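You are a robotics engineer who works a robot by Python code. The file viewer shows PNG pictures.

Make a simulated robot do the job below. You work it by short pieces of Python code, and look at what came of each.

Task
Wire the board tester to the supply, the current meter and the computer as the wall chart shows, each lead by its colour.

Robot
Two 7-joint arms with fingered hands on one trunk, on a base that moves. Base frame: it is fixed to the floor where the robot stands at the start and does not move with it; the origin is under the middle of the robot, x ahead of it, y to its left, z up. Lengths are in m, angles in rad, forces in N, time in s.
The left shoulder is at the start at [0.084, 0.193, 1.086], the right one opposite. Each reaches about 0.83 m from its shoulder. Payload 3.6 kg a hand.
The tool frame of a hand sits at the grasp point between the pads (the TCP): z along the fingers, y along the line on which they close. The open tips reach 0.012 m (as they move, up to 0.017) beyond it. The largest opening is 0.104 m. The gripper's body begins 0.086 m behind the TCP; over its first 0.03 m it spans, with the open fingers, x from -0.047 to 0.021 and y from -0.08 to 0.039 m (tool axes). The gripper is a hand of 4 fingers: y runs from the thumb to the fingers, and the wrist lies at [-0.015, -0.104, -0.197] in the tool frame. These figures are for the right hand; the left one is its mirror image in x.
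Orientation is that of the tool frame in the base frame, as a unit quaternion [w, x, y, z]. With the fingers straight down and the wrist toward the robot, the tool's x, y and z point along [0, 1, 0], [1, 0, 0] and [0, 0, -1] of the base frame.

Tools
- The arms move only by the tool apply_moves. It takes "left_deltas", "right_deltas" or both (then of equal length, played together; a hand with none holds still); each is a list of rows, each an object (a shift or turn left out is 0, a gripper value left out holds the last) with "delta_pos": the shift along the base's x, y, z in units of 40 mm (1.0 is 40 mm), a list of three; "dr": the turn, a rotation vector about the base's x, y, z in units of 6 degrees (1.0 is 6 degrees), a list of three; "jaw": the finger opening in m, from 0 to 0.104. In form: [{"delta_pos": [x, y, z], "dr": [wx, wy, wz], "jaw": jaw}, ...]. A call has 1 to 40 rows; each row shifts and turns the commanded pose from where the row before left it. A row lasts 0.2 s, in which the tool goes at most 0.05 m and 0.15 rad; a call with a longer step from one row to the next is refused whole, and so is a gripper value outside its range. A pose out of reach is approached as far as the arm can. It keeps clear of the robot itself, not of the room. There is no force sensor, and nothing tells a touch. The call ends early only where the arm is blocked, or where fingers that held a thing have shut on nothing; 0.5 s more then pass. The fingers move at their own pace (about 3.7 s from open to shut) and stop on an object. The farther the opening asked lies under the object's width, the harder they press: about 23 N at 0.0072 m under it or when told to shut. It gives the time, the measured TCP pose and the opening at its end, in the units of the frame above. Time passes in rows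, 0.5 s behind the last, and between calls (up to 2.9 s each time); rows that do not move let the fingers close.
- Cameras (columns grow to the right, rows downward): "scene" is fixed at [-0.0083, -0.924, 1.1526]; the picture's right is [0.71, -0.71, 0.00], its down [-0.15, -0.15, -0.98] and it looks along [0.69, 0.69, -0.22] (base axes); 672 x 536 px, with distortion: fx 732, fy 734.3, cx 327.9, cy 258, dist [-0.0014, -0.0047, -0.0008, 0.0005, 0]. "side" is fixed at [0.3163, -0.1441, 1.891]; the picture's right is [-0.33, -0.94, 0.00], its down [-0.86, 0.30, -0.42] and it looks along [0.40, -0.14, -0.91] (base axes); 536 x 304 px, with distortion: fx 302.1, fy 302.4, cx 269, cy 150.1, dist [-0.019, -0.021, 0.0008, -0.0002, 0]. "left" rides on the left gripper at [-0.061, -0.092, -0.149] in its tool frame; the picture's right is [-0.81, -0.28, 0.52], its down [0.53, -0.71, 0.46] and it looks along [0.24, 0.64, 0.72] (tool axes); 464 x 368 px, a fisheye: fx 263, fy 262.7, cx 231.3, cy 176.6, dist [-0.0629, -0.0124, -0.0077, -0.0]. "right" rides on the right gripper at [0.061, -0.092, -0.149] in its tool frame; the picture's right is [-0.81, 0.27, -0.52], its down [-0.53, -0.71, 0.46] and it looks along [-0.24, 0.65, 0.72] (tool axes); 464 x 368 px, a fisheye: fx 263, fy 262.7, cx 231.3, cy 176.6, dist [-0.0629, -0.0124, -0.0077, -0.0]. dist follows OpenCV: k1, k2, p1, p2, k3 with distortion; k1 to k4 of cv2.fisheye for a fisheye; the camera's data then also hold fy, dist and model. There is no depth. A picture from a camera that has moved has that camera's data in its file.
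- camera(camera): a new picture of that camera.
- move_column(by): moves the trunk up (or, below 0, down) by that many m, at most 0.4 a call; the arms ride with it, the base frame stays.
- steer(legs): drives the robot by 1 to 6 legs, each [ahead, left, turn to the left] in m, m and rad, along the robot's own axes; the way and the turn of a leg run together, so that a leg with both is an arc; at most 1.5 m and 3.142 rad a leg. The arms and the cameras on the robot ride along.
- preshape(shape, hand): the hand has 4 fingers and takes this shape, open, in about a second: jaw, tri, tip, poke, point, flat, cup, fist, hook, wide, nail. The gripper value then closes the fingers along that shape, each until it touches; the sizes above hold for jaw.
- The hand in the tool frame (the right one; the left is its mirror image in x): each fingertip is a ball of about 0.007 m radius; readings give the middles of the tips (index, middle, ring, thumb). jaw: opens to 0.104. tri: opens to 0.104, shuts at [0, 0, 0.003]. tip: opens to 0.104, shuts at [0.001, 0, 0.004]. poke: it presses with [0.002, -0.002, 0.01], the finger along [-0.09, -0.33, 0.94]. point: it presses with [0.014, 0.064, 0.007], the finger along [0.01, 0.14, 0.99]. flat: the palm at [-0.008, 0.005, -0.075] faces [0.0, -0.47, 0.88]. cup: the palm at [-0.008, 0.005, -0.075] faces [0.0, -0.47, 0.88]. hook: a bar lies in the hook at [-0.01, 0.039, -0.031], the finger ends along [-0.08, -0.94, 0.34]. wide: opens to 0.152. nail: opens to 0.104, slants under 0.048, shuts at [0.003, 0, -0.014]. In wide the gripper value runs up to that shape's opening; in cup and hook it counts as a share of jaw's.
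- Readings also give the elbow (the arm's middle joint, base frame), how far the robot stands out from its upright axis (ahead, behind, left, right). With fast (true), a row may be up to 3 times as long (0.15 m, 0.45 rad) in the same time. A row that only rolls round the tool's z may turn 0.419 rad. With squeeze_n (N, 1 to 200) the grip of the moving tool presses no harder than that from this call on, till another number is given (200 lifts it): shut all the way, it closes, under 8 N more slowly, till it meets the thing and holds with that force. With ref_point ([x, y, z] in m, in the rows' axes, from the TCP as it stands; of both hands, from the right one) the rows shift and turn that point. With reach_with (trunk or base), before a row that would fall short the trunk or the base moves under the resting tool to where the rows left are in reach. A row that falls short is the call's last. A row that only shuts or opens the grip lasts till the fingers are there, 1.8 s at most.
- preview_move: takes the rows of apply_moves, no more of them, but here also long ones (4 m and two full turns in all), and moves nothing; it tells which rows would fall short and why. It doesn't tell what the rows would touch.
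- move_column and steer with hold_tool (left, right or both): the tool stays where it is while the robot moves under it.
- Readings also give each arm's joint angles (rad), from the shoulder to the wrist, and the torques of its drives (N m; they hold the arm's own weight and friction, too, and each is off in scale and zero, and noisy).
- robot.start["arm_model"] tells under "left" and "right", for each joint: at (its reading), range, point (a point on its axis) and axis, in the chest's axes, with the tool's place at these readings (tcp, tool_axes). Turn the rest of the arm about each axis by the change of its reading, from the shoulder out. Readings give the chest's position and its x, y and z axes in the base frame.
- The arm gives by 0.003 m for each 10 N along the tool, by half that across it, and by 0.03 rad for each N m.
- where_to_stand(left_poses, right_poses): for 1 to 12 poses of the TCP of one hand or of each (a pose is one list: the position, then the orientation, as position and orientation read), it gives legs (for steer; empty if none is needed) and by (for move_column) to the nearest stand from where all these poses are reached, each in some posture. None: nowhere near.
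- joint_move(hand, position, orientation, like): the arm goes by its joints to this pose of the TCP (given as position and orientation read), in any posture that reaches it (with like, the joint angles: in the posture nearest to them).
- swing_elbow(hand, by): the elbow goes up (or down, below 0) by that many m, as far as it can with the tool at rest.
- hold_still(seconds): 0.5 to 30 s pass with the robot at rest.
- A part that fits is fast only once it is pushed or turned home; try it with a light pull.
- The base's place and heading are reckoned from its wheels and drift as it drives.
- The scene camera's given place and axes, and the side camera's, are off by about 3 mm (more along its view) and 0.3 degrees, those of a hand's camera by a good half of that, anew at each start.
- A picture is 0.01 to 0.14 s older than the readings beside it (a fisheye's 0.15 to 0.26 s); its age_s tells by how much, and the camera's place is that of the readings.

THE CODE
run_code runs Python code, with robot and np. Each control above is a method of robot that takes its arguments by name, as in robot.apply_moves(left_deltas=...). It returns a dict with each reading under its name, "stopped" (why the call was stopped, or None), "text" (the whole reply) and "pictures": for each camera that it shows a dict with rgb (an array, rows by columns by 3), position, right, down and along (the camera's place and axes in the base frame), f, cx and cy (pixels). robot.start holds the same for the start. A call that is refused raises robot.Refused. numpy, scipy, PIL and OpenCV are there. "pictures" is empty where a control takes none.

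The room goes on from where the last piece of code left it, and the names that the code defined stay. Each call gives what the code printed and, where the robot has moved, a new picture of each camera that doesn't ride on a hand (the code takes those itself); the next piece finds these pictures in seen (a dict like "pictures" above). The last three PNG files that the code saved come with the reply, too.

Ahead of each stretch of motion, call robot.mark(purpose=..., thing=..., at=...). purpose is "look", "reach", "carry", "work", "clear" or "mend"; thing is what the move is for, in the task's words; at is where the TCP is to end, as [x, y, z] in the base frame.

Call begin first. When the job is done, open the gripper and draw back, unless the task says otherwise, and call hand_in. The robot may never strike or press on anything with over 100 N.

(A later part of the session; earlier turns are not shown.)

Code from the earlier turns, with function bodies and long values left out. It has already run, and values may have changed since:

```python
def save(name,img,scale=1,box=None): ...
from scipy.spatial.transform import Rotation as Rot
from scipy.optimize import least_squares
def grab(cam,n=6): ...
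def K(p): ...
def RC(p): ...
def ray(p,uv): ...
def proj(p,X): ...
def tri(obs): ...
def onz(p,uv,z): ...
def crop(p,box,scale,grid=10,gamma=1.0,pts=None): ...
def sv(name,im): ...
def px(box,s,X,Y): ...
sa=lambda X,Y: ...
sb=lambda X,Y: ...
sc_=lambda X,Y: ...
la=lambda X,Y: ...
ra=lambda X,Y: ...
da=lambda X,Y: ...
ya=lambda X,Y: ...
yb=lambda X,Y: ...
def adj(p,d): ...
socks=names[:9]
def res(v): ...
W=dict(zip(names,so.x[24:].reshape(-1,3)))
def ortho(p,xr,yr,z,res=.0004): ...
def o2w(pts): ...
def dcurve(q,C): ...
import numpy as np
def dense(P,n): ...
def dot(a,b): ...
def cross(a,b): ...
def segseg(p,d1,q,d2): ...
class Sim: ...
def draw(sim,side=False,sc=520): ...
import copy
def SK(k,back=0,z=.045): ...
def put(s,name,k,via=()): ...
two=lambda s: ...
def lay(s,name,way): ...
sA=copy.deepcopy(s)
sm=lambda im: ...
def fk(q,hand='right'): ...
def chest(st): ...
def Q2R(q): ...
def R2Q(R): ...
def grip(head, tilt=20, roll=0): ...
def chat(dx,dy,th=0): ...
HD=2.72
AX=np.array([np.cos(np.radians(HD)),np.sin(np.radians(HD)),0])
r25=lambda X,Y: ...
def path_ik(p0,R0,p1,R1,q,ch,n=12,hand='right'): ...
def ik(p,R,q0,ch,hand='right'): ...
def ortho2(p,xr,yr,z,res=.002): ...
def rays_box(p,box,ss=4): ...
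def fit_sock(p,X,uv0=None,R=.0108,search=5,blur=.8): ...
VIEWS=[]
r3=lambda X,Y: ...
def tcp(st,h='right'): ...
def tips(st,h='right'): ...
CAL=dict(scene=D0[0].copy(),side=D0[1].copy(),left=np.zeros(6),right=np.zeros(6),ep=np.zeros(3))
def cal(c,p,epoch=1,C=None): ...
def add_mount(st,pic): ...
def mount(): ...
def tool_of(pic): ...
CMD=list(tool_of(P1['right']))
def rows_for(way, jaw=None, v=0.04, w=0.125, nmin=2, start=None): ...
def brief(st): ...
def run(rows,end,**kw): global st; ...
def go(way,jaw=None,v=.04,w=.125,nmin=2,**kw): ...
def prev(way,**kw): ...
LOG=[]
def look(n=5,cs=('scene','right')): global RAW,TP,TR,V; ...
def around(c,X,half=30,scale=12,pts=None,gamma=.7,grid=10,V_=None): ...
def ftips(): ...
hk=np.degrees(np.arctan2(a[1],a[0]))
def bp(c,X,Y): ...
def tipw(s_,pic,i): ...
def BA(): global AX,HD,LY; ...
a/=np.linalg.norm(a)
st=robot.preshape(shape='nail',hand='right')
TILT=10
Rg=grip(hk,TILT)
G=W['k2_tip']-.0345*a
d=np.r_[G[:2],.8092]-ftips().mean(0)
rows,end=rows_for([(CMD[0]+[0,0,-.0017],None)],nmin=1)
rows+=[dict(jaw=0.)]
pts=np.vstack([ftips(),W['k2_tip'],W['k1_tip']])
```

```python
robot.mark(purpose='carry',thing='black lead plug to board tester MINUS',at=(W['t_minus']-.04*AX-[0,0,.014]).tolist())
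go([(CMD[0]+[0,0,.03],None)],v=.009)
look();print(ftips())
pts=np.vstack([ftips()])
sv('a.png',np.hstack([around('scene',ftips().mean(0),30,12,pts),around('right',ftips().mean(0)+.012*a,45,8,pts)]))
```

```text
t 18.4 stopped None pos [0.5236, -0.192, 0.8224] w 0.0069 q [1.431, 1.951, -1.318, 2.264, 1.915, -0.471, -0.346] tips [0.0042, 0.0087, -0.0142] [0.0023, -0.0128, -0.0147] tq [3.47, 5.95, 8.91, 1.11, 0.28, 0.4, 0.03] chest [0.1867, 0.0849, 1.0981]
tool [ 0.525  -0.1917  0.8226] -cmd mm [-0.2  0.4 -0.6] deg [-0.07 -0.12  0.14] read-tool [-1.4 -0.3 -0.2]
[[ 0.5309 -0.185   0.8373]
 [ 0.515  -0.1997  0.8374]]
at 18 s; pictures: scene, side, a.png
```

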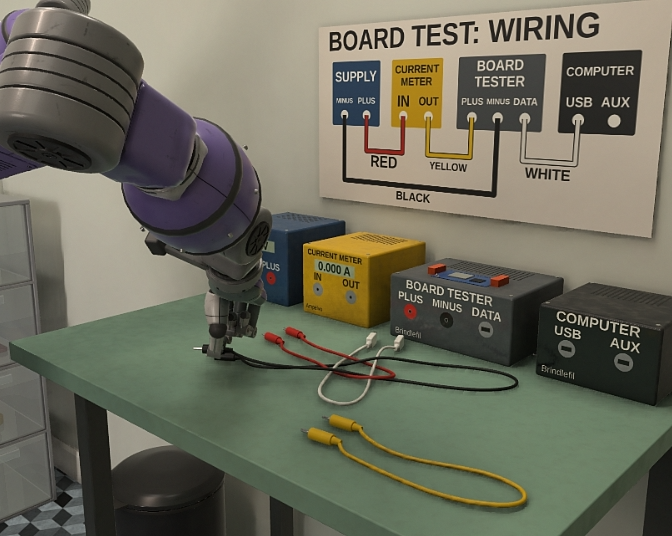

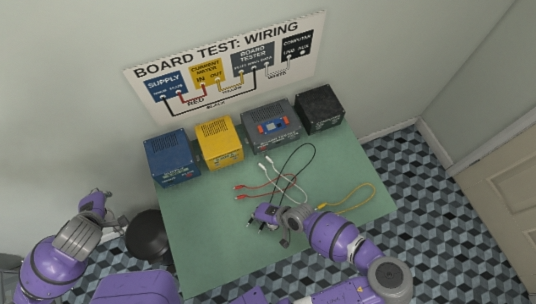

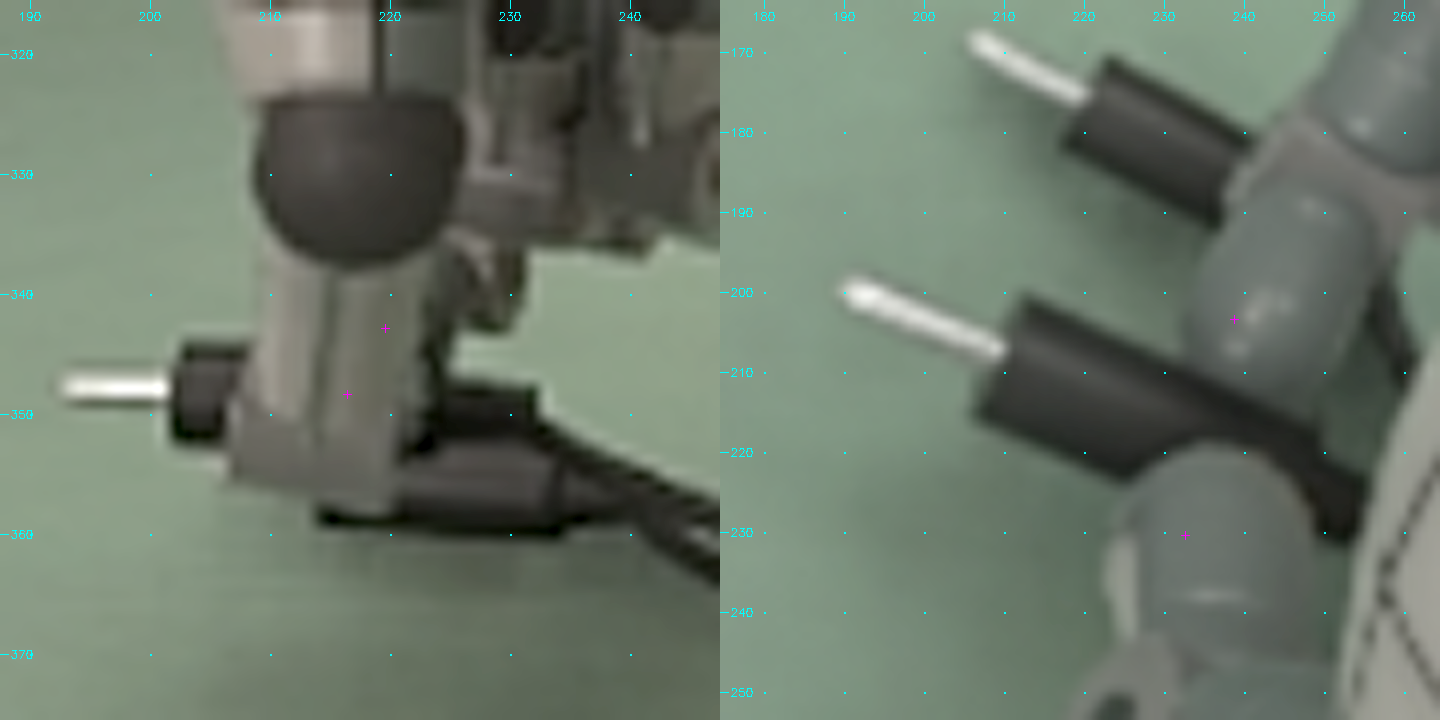

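```python
def plugfit(tip_obs,line_obs,prior=None):
    # tip_obs: [(view,uv)], line_obs: [(view,uv)] points anywhere on the axis
    T,e=tri(tip_obs);d0=T-ftips().mean(0);d0/=np.linalg.norm(d0)
    def f(v):
        d=d0+v[3:];d/=np.linalg.norm(d);r=[(proj(p,v[:3])-uv)/.3 for p,uv in tip_obs]
        for p,uv in line_obs: r.append(dcurve(np.array([uv]),proj(p,v[:3]-np.outer(np.linspace(0,.07,60),d)))/.3)
        r.append(v[3:]/.3);return np.concatenate(r)
    r=least_squares(f,np.r_[T,0,0,0],x_scale=.001,diff_step=None);d=d0+r.x[3:];d/=np.linalg.norm(d);T=r.x[:3]
    m=ftips().mean(0);off=(T-m)-d*((T-m)@d)
    print('tip',T,'heading %.1f pitch %.1f'%(np.degrees(np.arctan2(d[1],d[0])),np.degrees(np.arcsin(d[2]))),'res',np.round(r.fun[:-3]*.3,1),'stick-out %.1f'%(1e3*(T-m)@d),'axis-pinch mm',np.round(off*1e3,1))
    return TR.T@(T-TP),TR.T@d
sS=lambda X,Y:(V['scene'],bp('scene',X,Y));sR=lambda X,Y:(V['right'],bp('right',X-720,Y))
PT,PD=plugfit([sS(58,385),sR(837,288)],[sS(176,391),sS(538,403),sR(999,355),sR(1150,424)])
print(PT,PD)
def aim(tipw,dirw,Rnear):
    d=Rnear@PD;ax=np.cross(d,dirw);R_=Rot.from_rotvec(ax/np.linalg.norm(ax)*np.arctan2(np.linalg.norm(ax),d@dirw)).as_matrix()@Rnear
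    return np.array(tipw)-R_@PT,R_
PIN=np.array([.003,-.002,-.0145])
def at(p,R_): return np.array(p)-R_@PIN,R_
way=[at([.575,-.26,.93],grip(85,10)),at([.655,-.365,.945],grip(30,10)),aim(W['t_minus']-.06*AX+[0,0,.015],AX,grip(HD,10))]
print(way[-1]);prev(way)
```

```text
tip [ 0.5015 -0.1676  0.8338] heading 131.7 pitch 1.1 res [ 0.7 -0.1 -0.3 -0.2 -0.2  0.   0.4 -0.2] stick-out 32.7 axis-pinch mm [ 0.3  0.3 -4.2]
[ 0.0349 -0.0039 -0.0053] [ 0.9859 -0.0696  0.1523]
(array([ 0.7082, -0.3514,  0.8491]), array([[ 0.9881, -0.0166,  0.1527],
       [-0.0163, -0.9999, -0.0033],
       [ 0.1527,  0.0007, -0.9883]]))
20 every row is in reach
right fingertips at the last pose, as now bent (base frame): [[0.709, -0.359, 0.863], [0.691, -0.346, 0.904], [0.673, -0.344, 0.908], [0.708, -0.337, 0.864]]
at 18 s; pictures: scene, side
```

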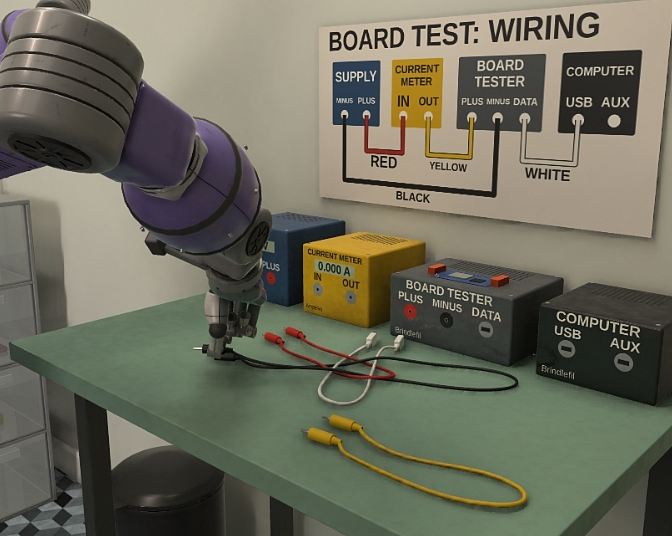

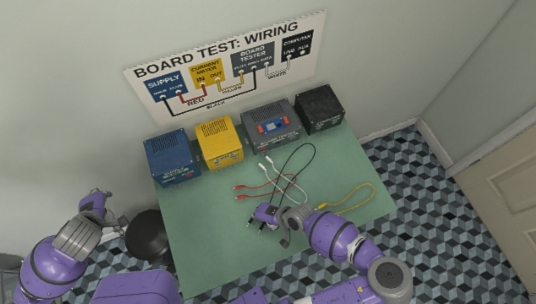

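```python
s=copy.deepcopy(sA)
s.move('r2',[(None,None,.05,None),(.64,-.28,.13,None),(.65,-.42,.12,None),(.66,-.58,.12,None)]);A=draw(s);s.move('r2',[(.66,-.6,.3,None),(.62,-.5,.53,None)]);s.wait(.3);o1=s
s=copy.deepcopy(sA)
s.move('w1',[(None,None,.04,None),(.66,-.25,.09,None),(.55,-.28,.12,None),(.45,-.4,.15,None)]);B=draw(s);s.move('w1',[(.42,-.48,.3,None),(.55,-.45,.53,None)]);s.wait(.3);o2=s
sv('a.png',sm(np.vstack([A,two(o1)])));sv('b.png',sm(np.vstack([B,two(o2)])))
```

```text
at 18 s; pictures: a.png, b.png
```

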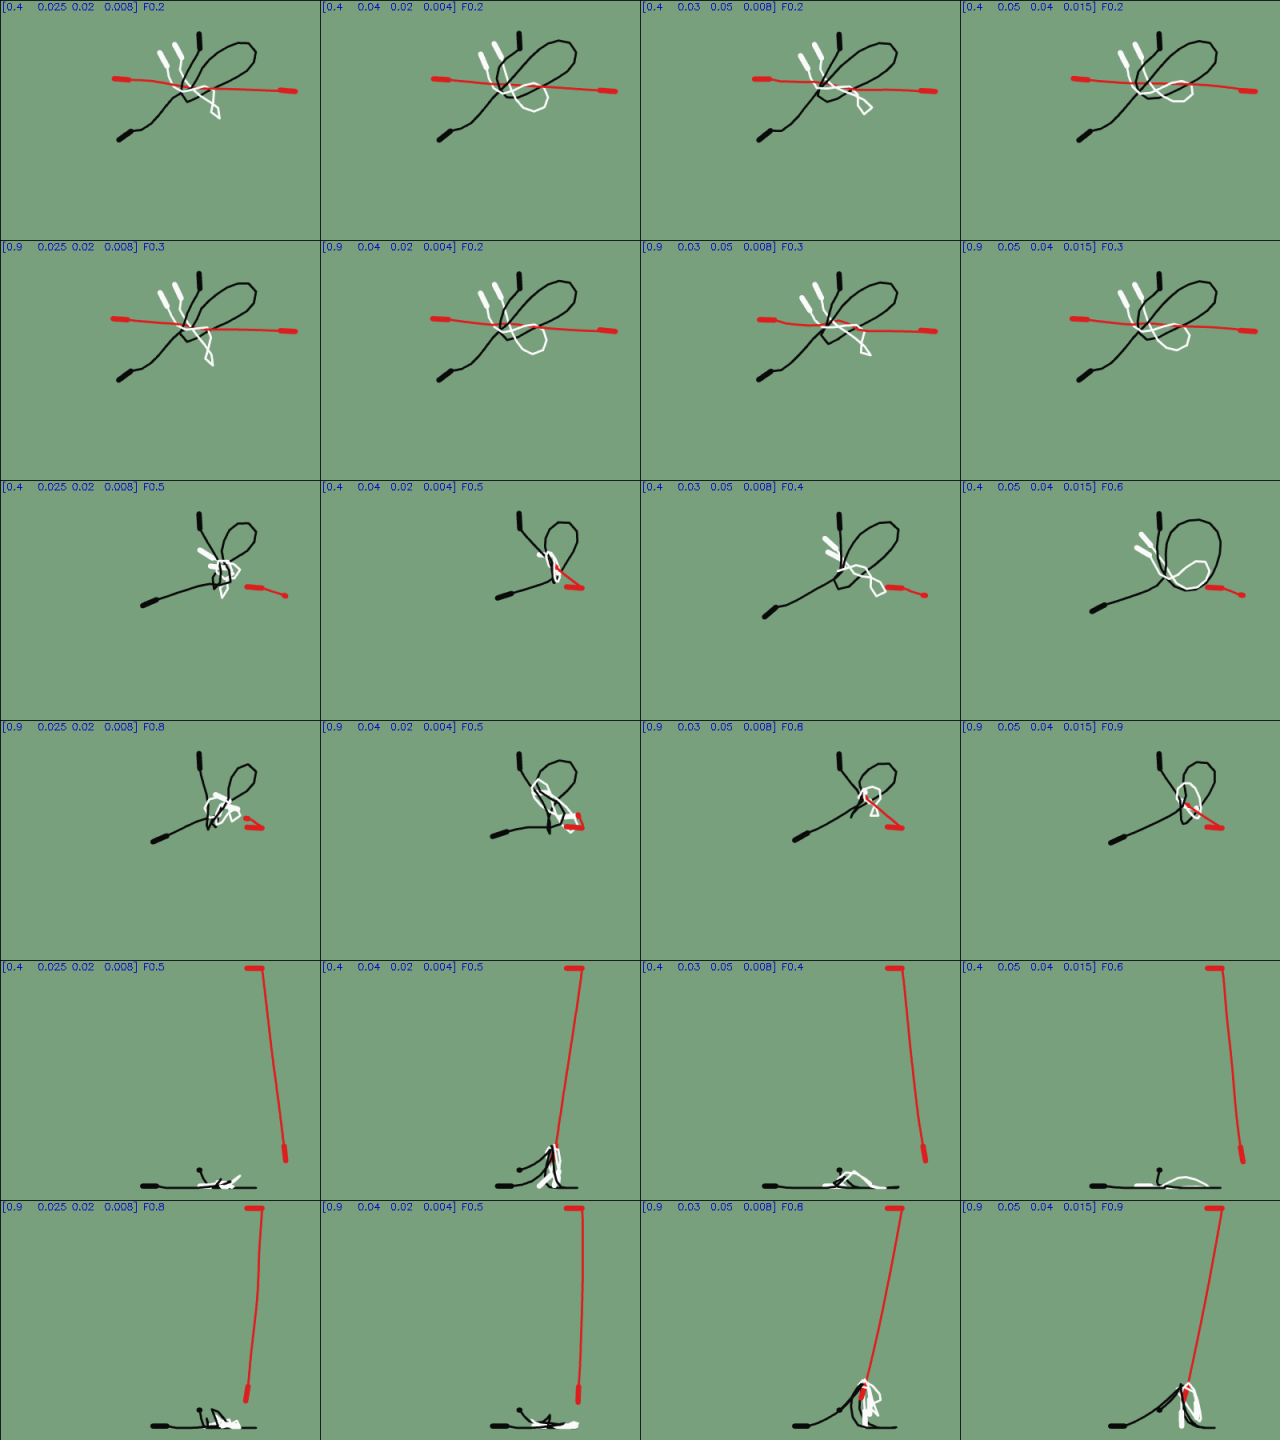

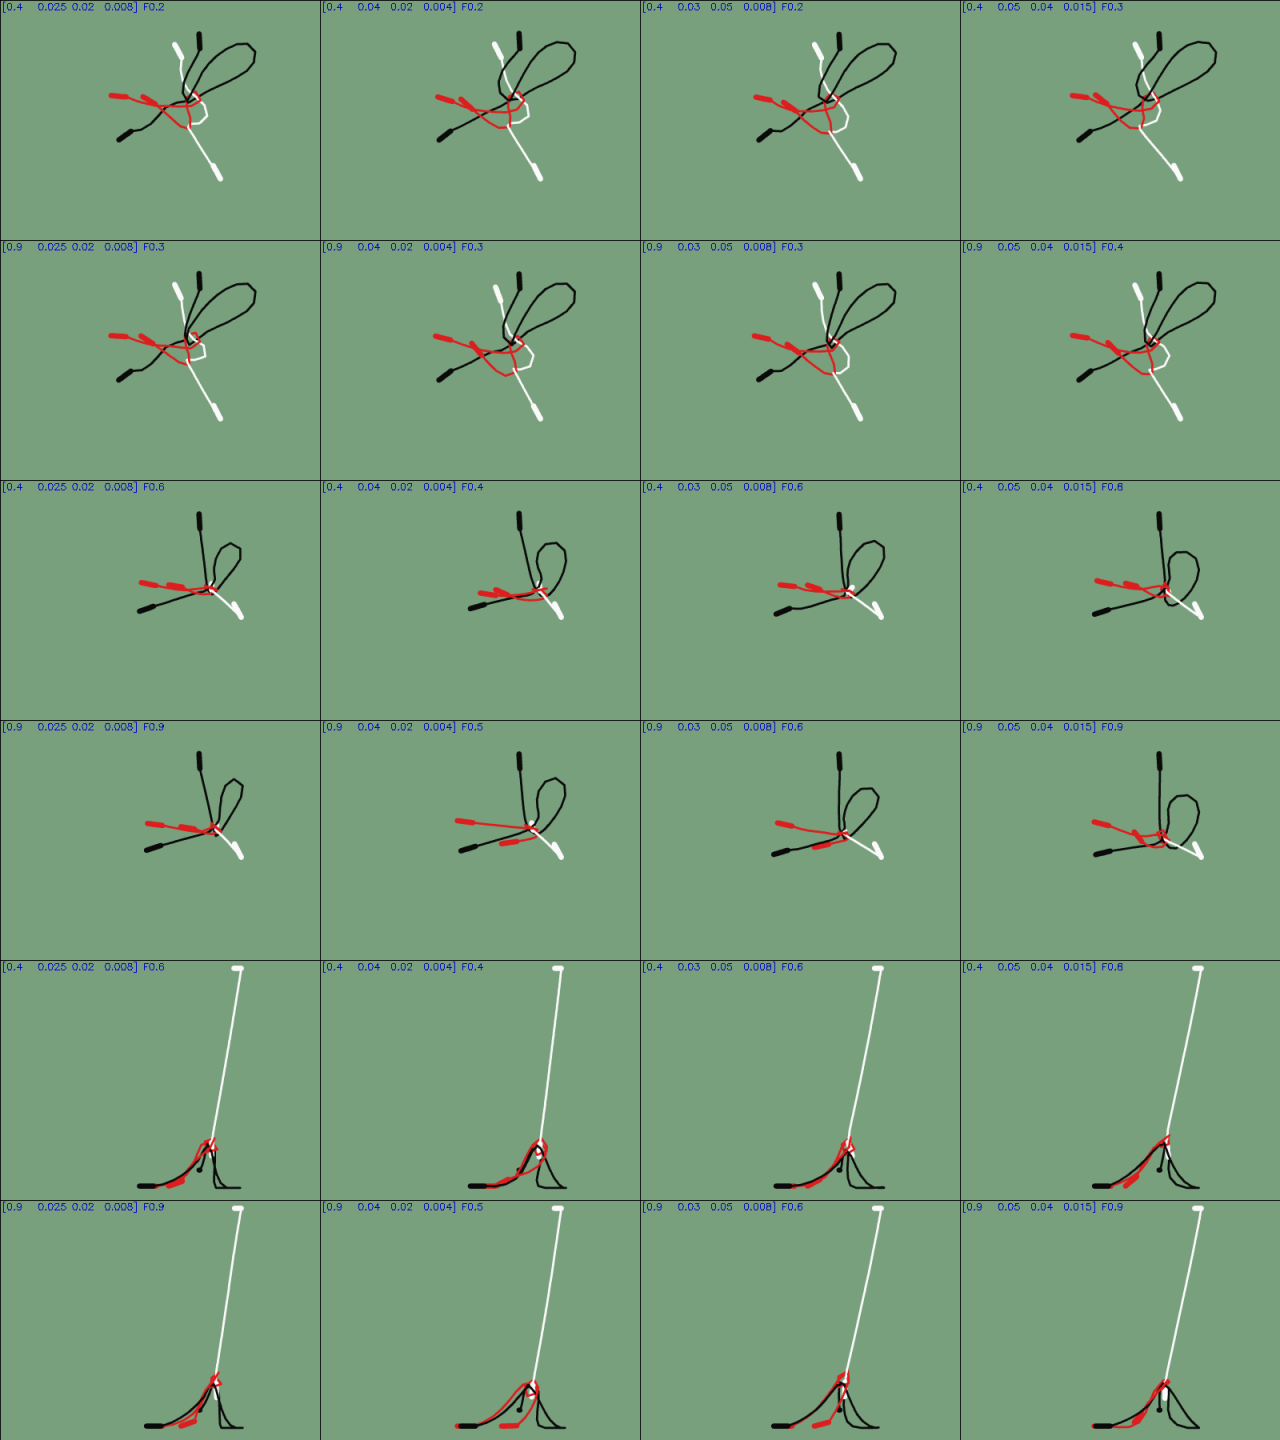

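```python
go(way)
look();print(ftips())
T=TP+TR@PT
pts=np.vstack([T,T-.012*TR@PD,[W[k] for k in socks]])
sv('a.png',crop(V['right'],(0,0,464,368),3,20,.7,proj(V['right'],pts)))
sv('b.png',np.hstack([around('scene',T,30,12,pts),around('right',T-.01*AX,45,8,pts)]))
```

```text
t 22.9 stopped None pos [0.7077, -0.3501, 0.8488] w 0.0053 q [1.216, 1.159, -0.492, 1.66, 0.578, -1.916, 1.932] tips [0.0038, 0.0087, -0.0136] [0.0032, -0.0136, -0.0155] tq [10.1, 7.9, 9.51, 2.89, -0.72, 0.01, 0.07] chest [0.1868, 0.0858, 1.0981]
tool [ 0.7078 -0.3502  0.8473] -cmd mm [-0.4  1.2 -1.9] deg [0.01 0.19 0.21] read-tool [-0.1  0.1  1.5]
[[ 0.7094 -0.3589  0.8613]
 [ 0.7088 -0.3366  0.8631]]
at 23 s; pictures: scene, side, a.png, b.png
```

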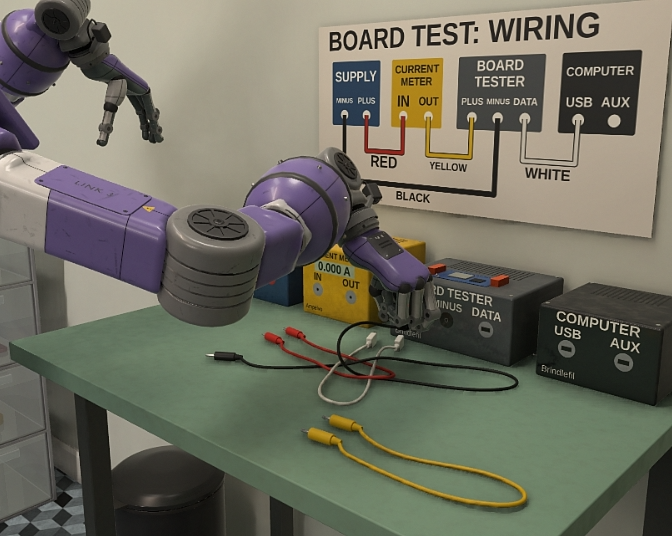

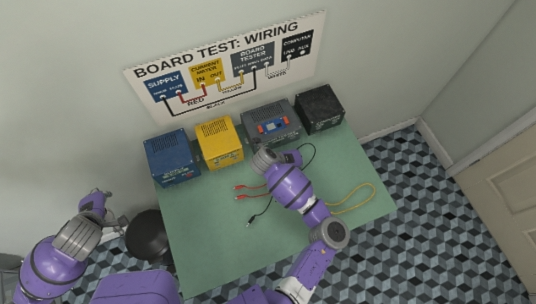

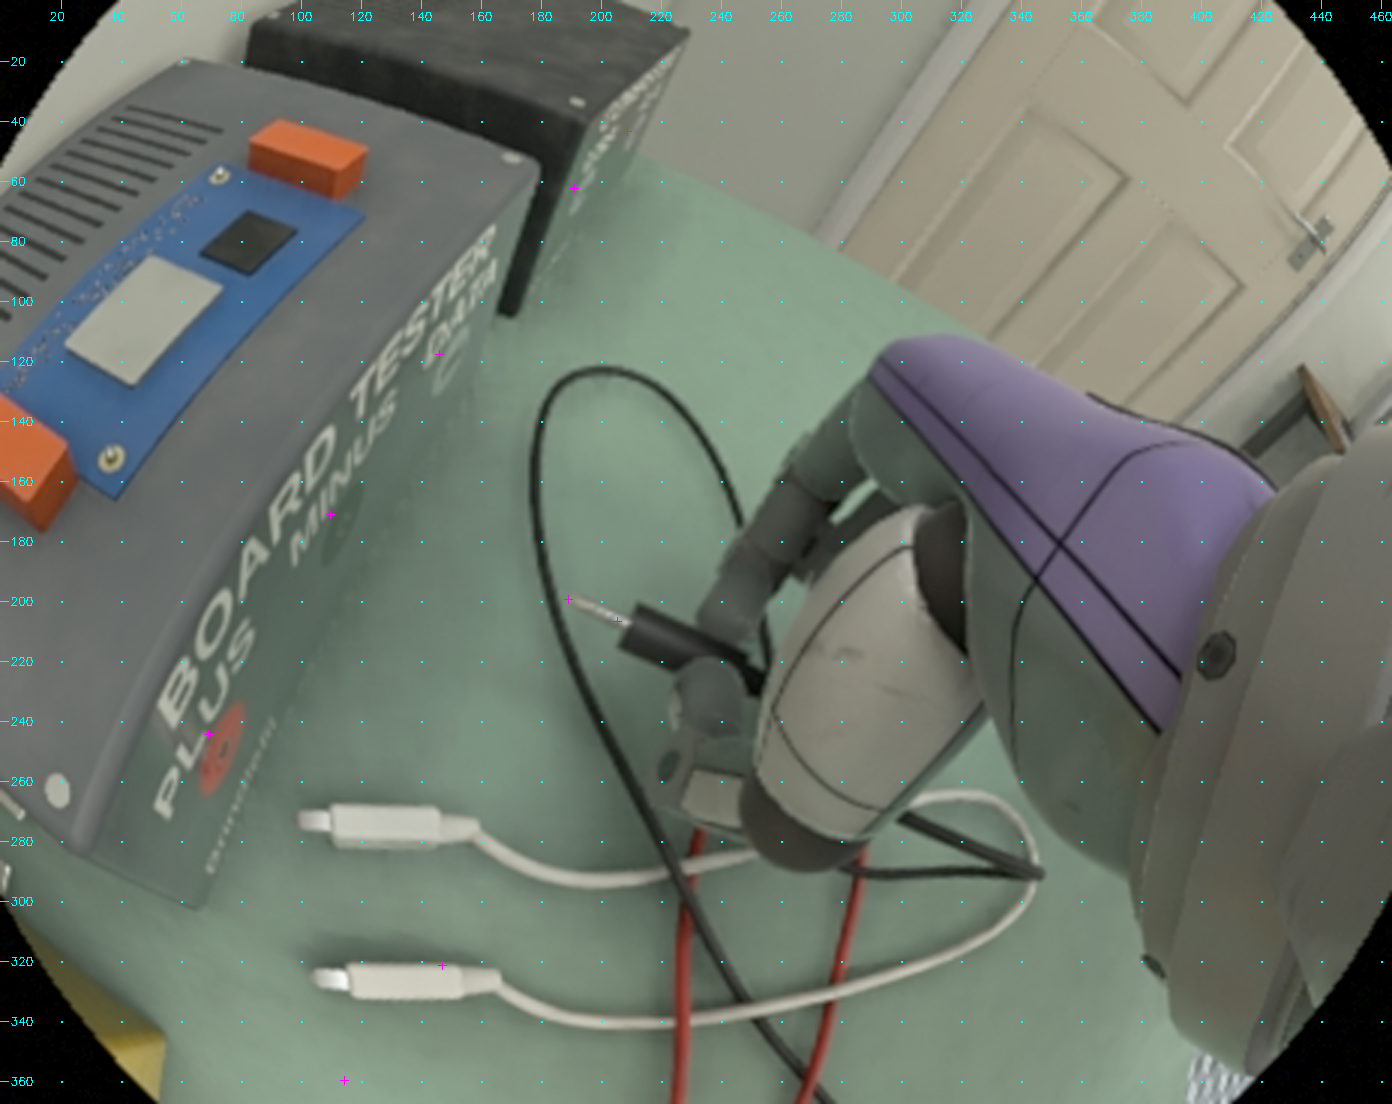

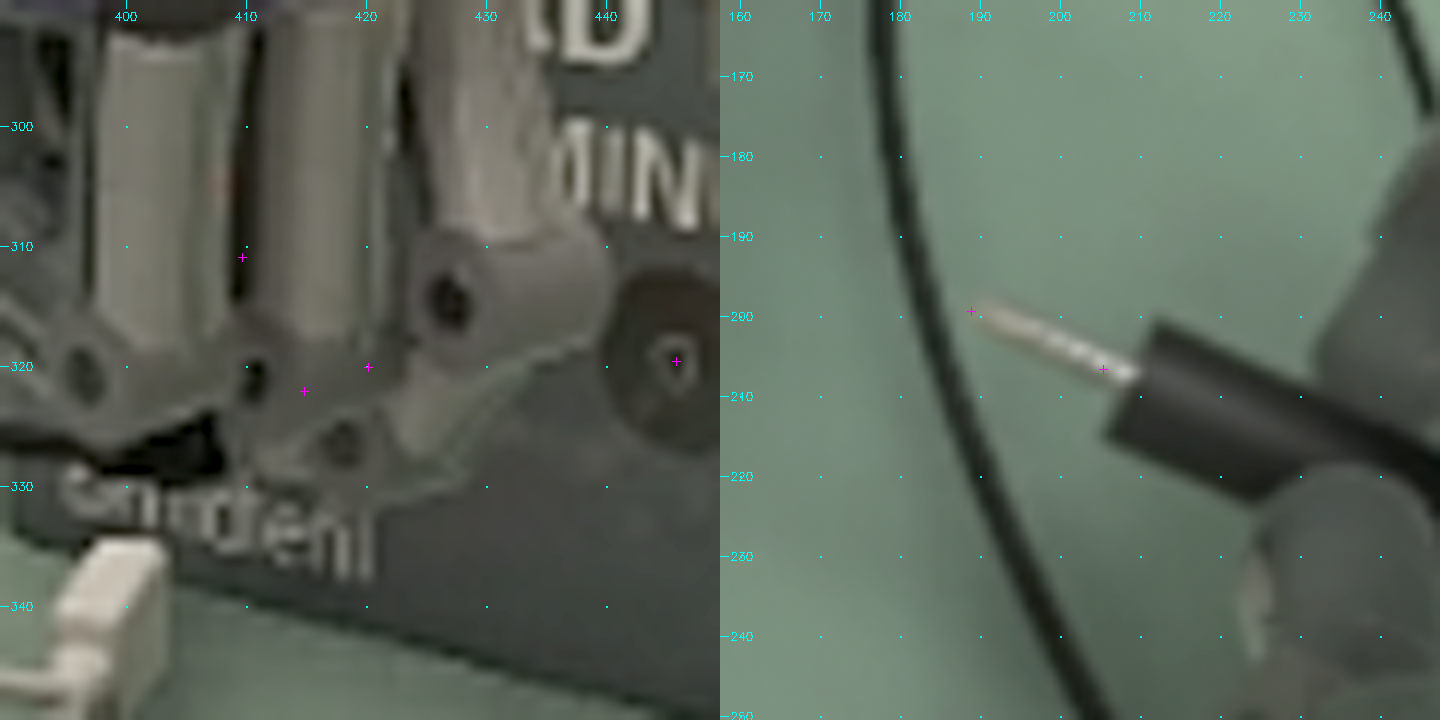

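```python
ob={}
for k,u in dict(t_plus=(222,750),t_minus=(343,526),t_data=(451,365),c_usb=(583,195)).items():
    uv,e=fit_sock(V['right'],W[k],r3(*u),search=1);print(k,uv,r3(*u),e);ob[k]=(uv,.3 if k!='c_usb' else .7)
for k,u in dict(scr_t_fl=(57,791),scr_t_fr=(511,158),scr_c_fl=(577,102),chip=(146,316)).items(): ob[k]=(r3(*u),.3 if k!='chip' else .7)
VIEWS.append(('right',RAW['right'],1,ob))
Wold=dict(W);CALold=copy.deepcopy(CAL)
BA()
for k in socks+['k2_tip']: print(k,W[k])
sv('a.png',crop(V['right'],(50,95,170,275),7,10,.7,[ob[k][0] for k in ob]))
```

```text
t_plus [ 73.7384 249.759 ] [ 73.6667 249.6667] 0.13368408384066288
t_minus [113.6411 174.4529] [114. 175.] 0.14644810236226022
t_data [150.1236 119.6987] [150.     121.3333] 0.2009740763471356
c_usb [193.7927  63.4346] [194.      64.6667] 0.2308022786853433
scene 0 mean [-0.04  0.  ] rms 0.21 
side 0 mean [-0.17  0.08] rms 0.39 
left 0 mean [ 0.05 -0.1 ] rms 0.26 
right 0 mean [-0.11  0.01] rms 0.29 
right 1 mean [0.17 0.02] rms 0.4 
left 1 mean [-0.13  0.12] rms 0.19 [[-0.0, 0.1], [-0.0, 0.0], [-0.0, 0.1], [-0.4, 0.3]]
right 1 mean [ 0.08 -0.16] rms 0.2 [[0.3, 0.1], [0.2, -0.0], [0.0, -0.1], [-0.1, -0.3], [-0.1, -0.4], [0.1, -0.2]]
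right 1 mean [-0.12 -0.03] rms 0.36 
known scene [ 1. -0.]
known scene [1.2 1.1]
known scene [ 0.5 -0.4]
known right [-0.4  1.3]
rms 0.7285876120013914 HD 3.206203643005296 sd t_minus [0.0004 0.0005 0.0006]
{'scene': array([ 0.011 ,  0.0011, -0.0024,  0.0009,  0.0003,  0.0119]), 'side': array([ 0.0007,  0.0001,  0.0005, -0.0006, -0.0044,  0.0058]), 'left': array([-0.0001,  0.0027,  0.0005,  0.0001,  0.    , -0.0002]), 'right': array([-0.0021,  0.001 , -0.0035, -0.0017, -0.0065, -0.0073]), 'ep': array([ 0.0029, -0.0004,  0.0035])}
s_minus [0.7752 0.0806 0.8463]
s_plus [0.7791 0.011  0.8463]
m_in [ 0.7852 -0.0985  0.8463]
m_out [ 0.7891 -0.1684  0.8462]
t_plus [ 0.7954 -0.2808  0.8462]
t_minus [ 0.7989 -0.3425  0.8462]
t_data [ 0.8024 -0.4046  0.8463]
c_usb [ 0.8087 -0.5171  0.8463]
c_aux [ 0.8126 -0.5868  0.8463]
k2_tip [ 0.5016 -0.1648  0.8071]
at 23 s; pictures: a.png
```

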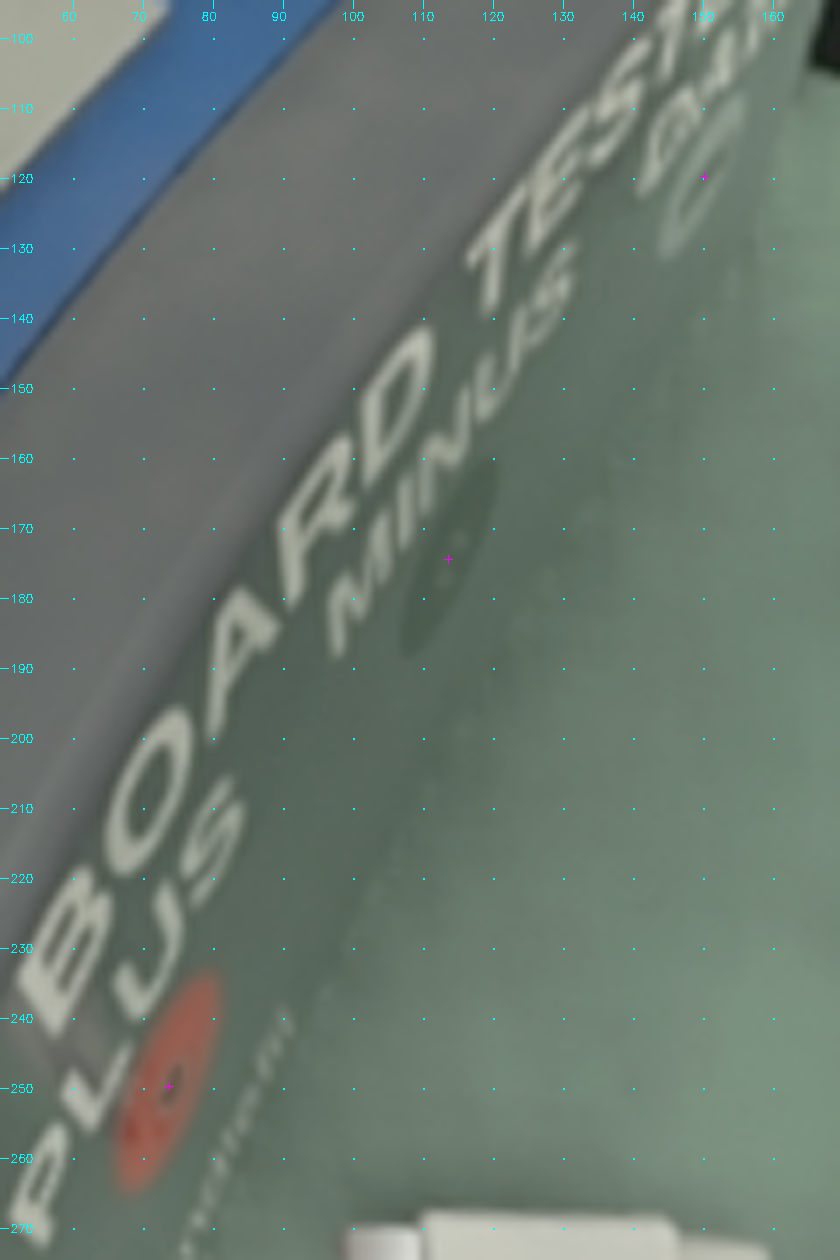

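```python
print(len(LOG))
def showlog(i,extra=()):
    p=cal('right',LOG[i][1]['right']);return crop(p,(0,0,464,368),3,20,.8,proj(p,np.array([W[k] for k in W]+list(extra))))
sv('a.png',showlog(7));sv('b.png',showlog(4))
V={c:cal(c,RAW[c]) for c in RAW}
A=crop(V['scene'],(195,340,255,370),20);B=crop(LOG[4][1]['scene'],(185,350,245,380),20);C=crop(LOG[7][1]['scene'],(185,335,245,360),20)
sv('c.png',np.vstack([A[100:500],B[150:500],C[100:400]]))
```

```text
9
at 23 s; pictures: a.png, b.png, c.png
```

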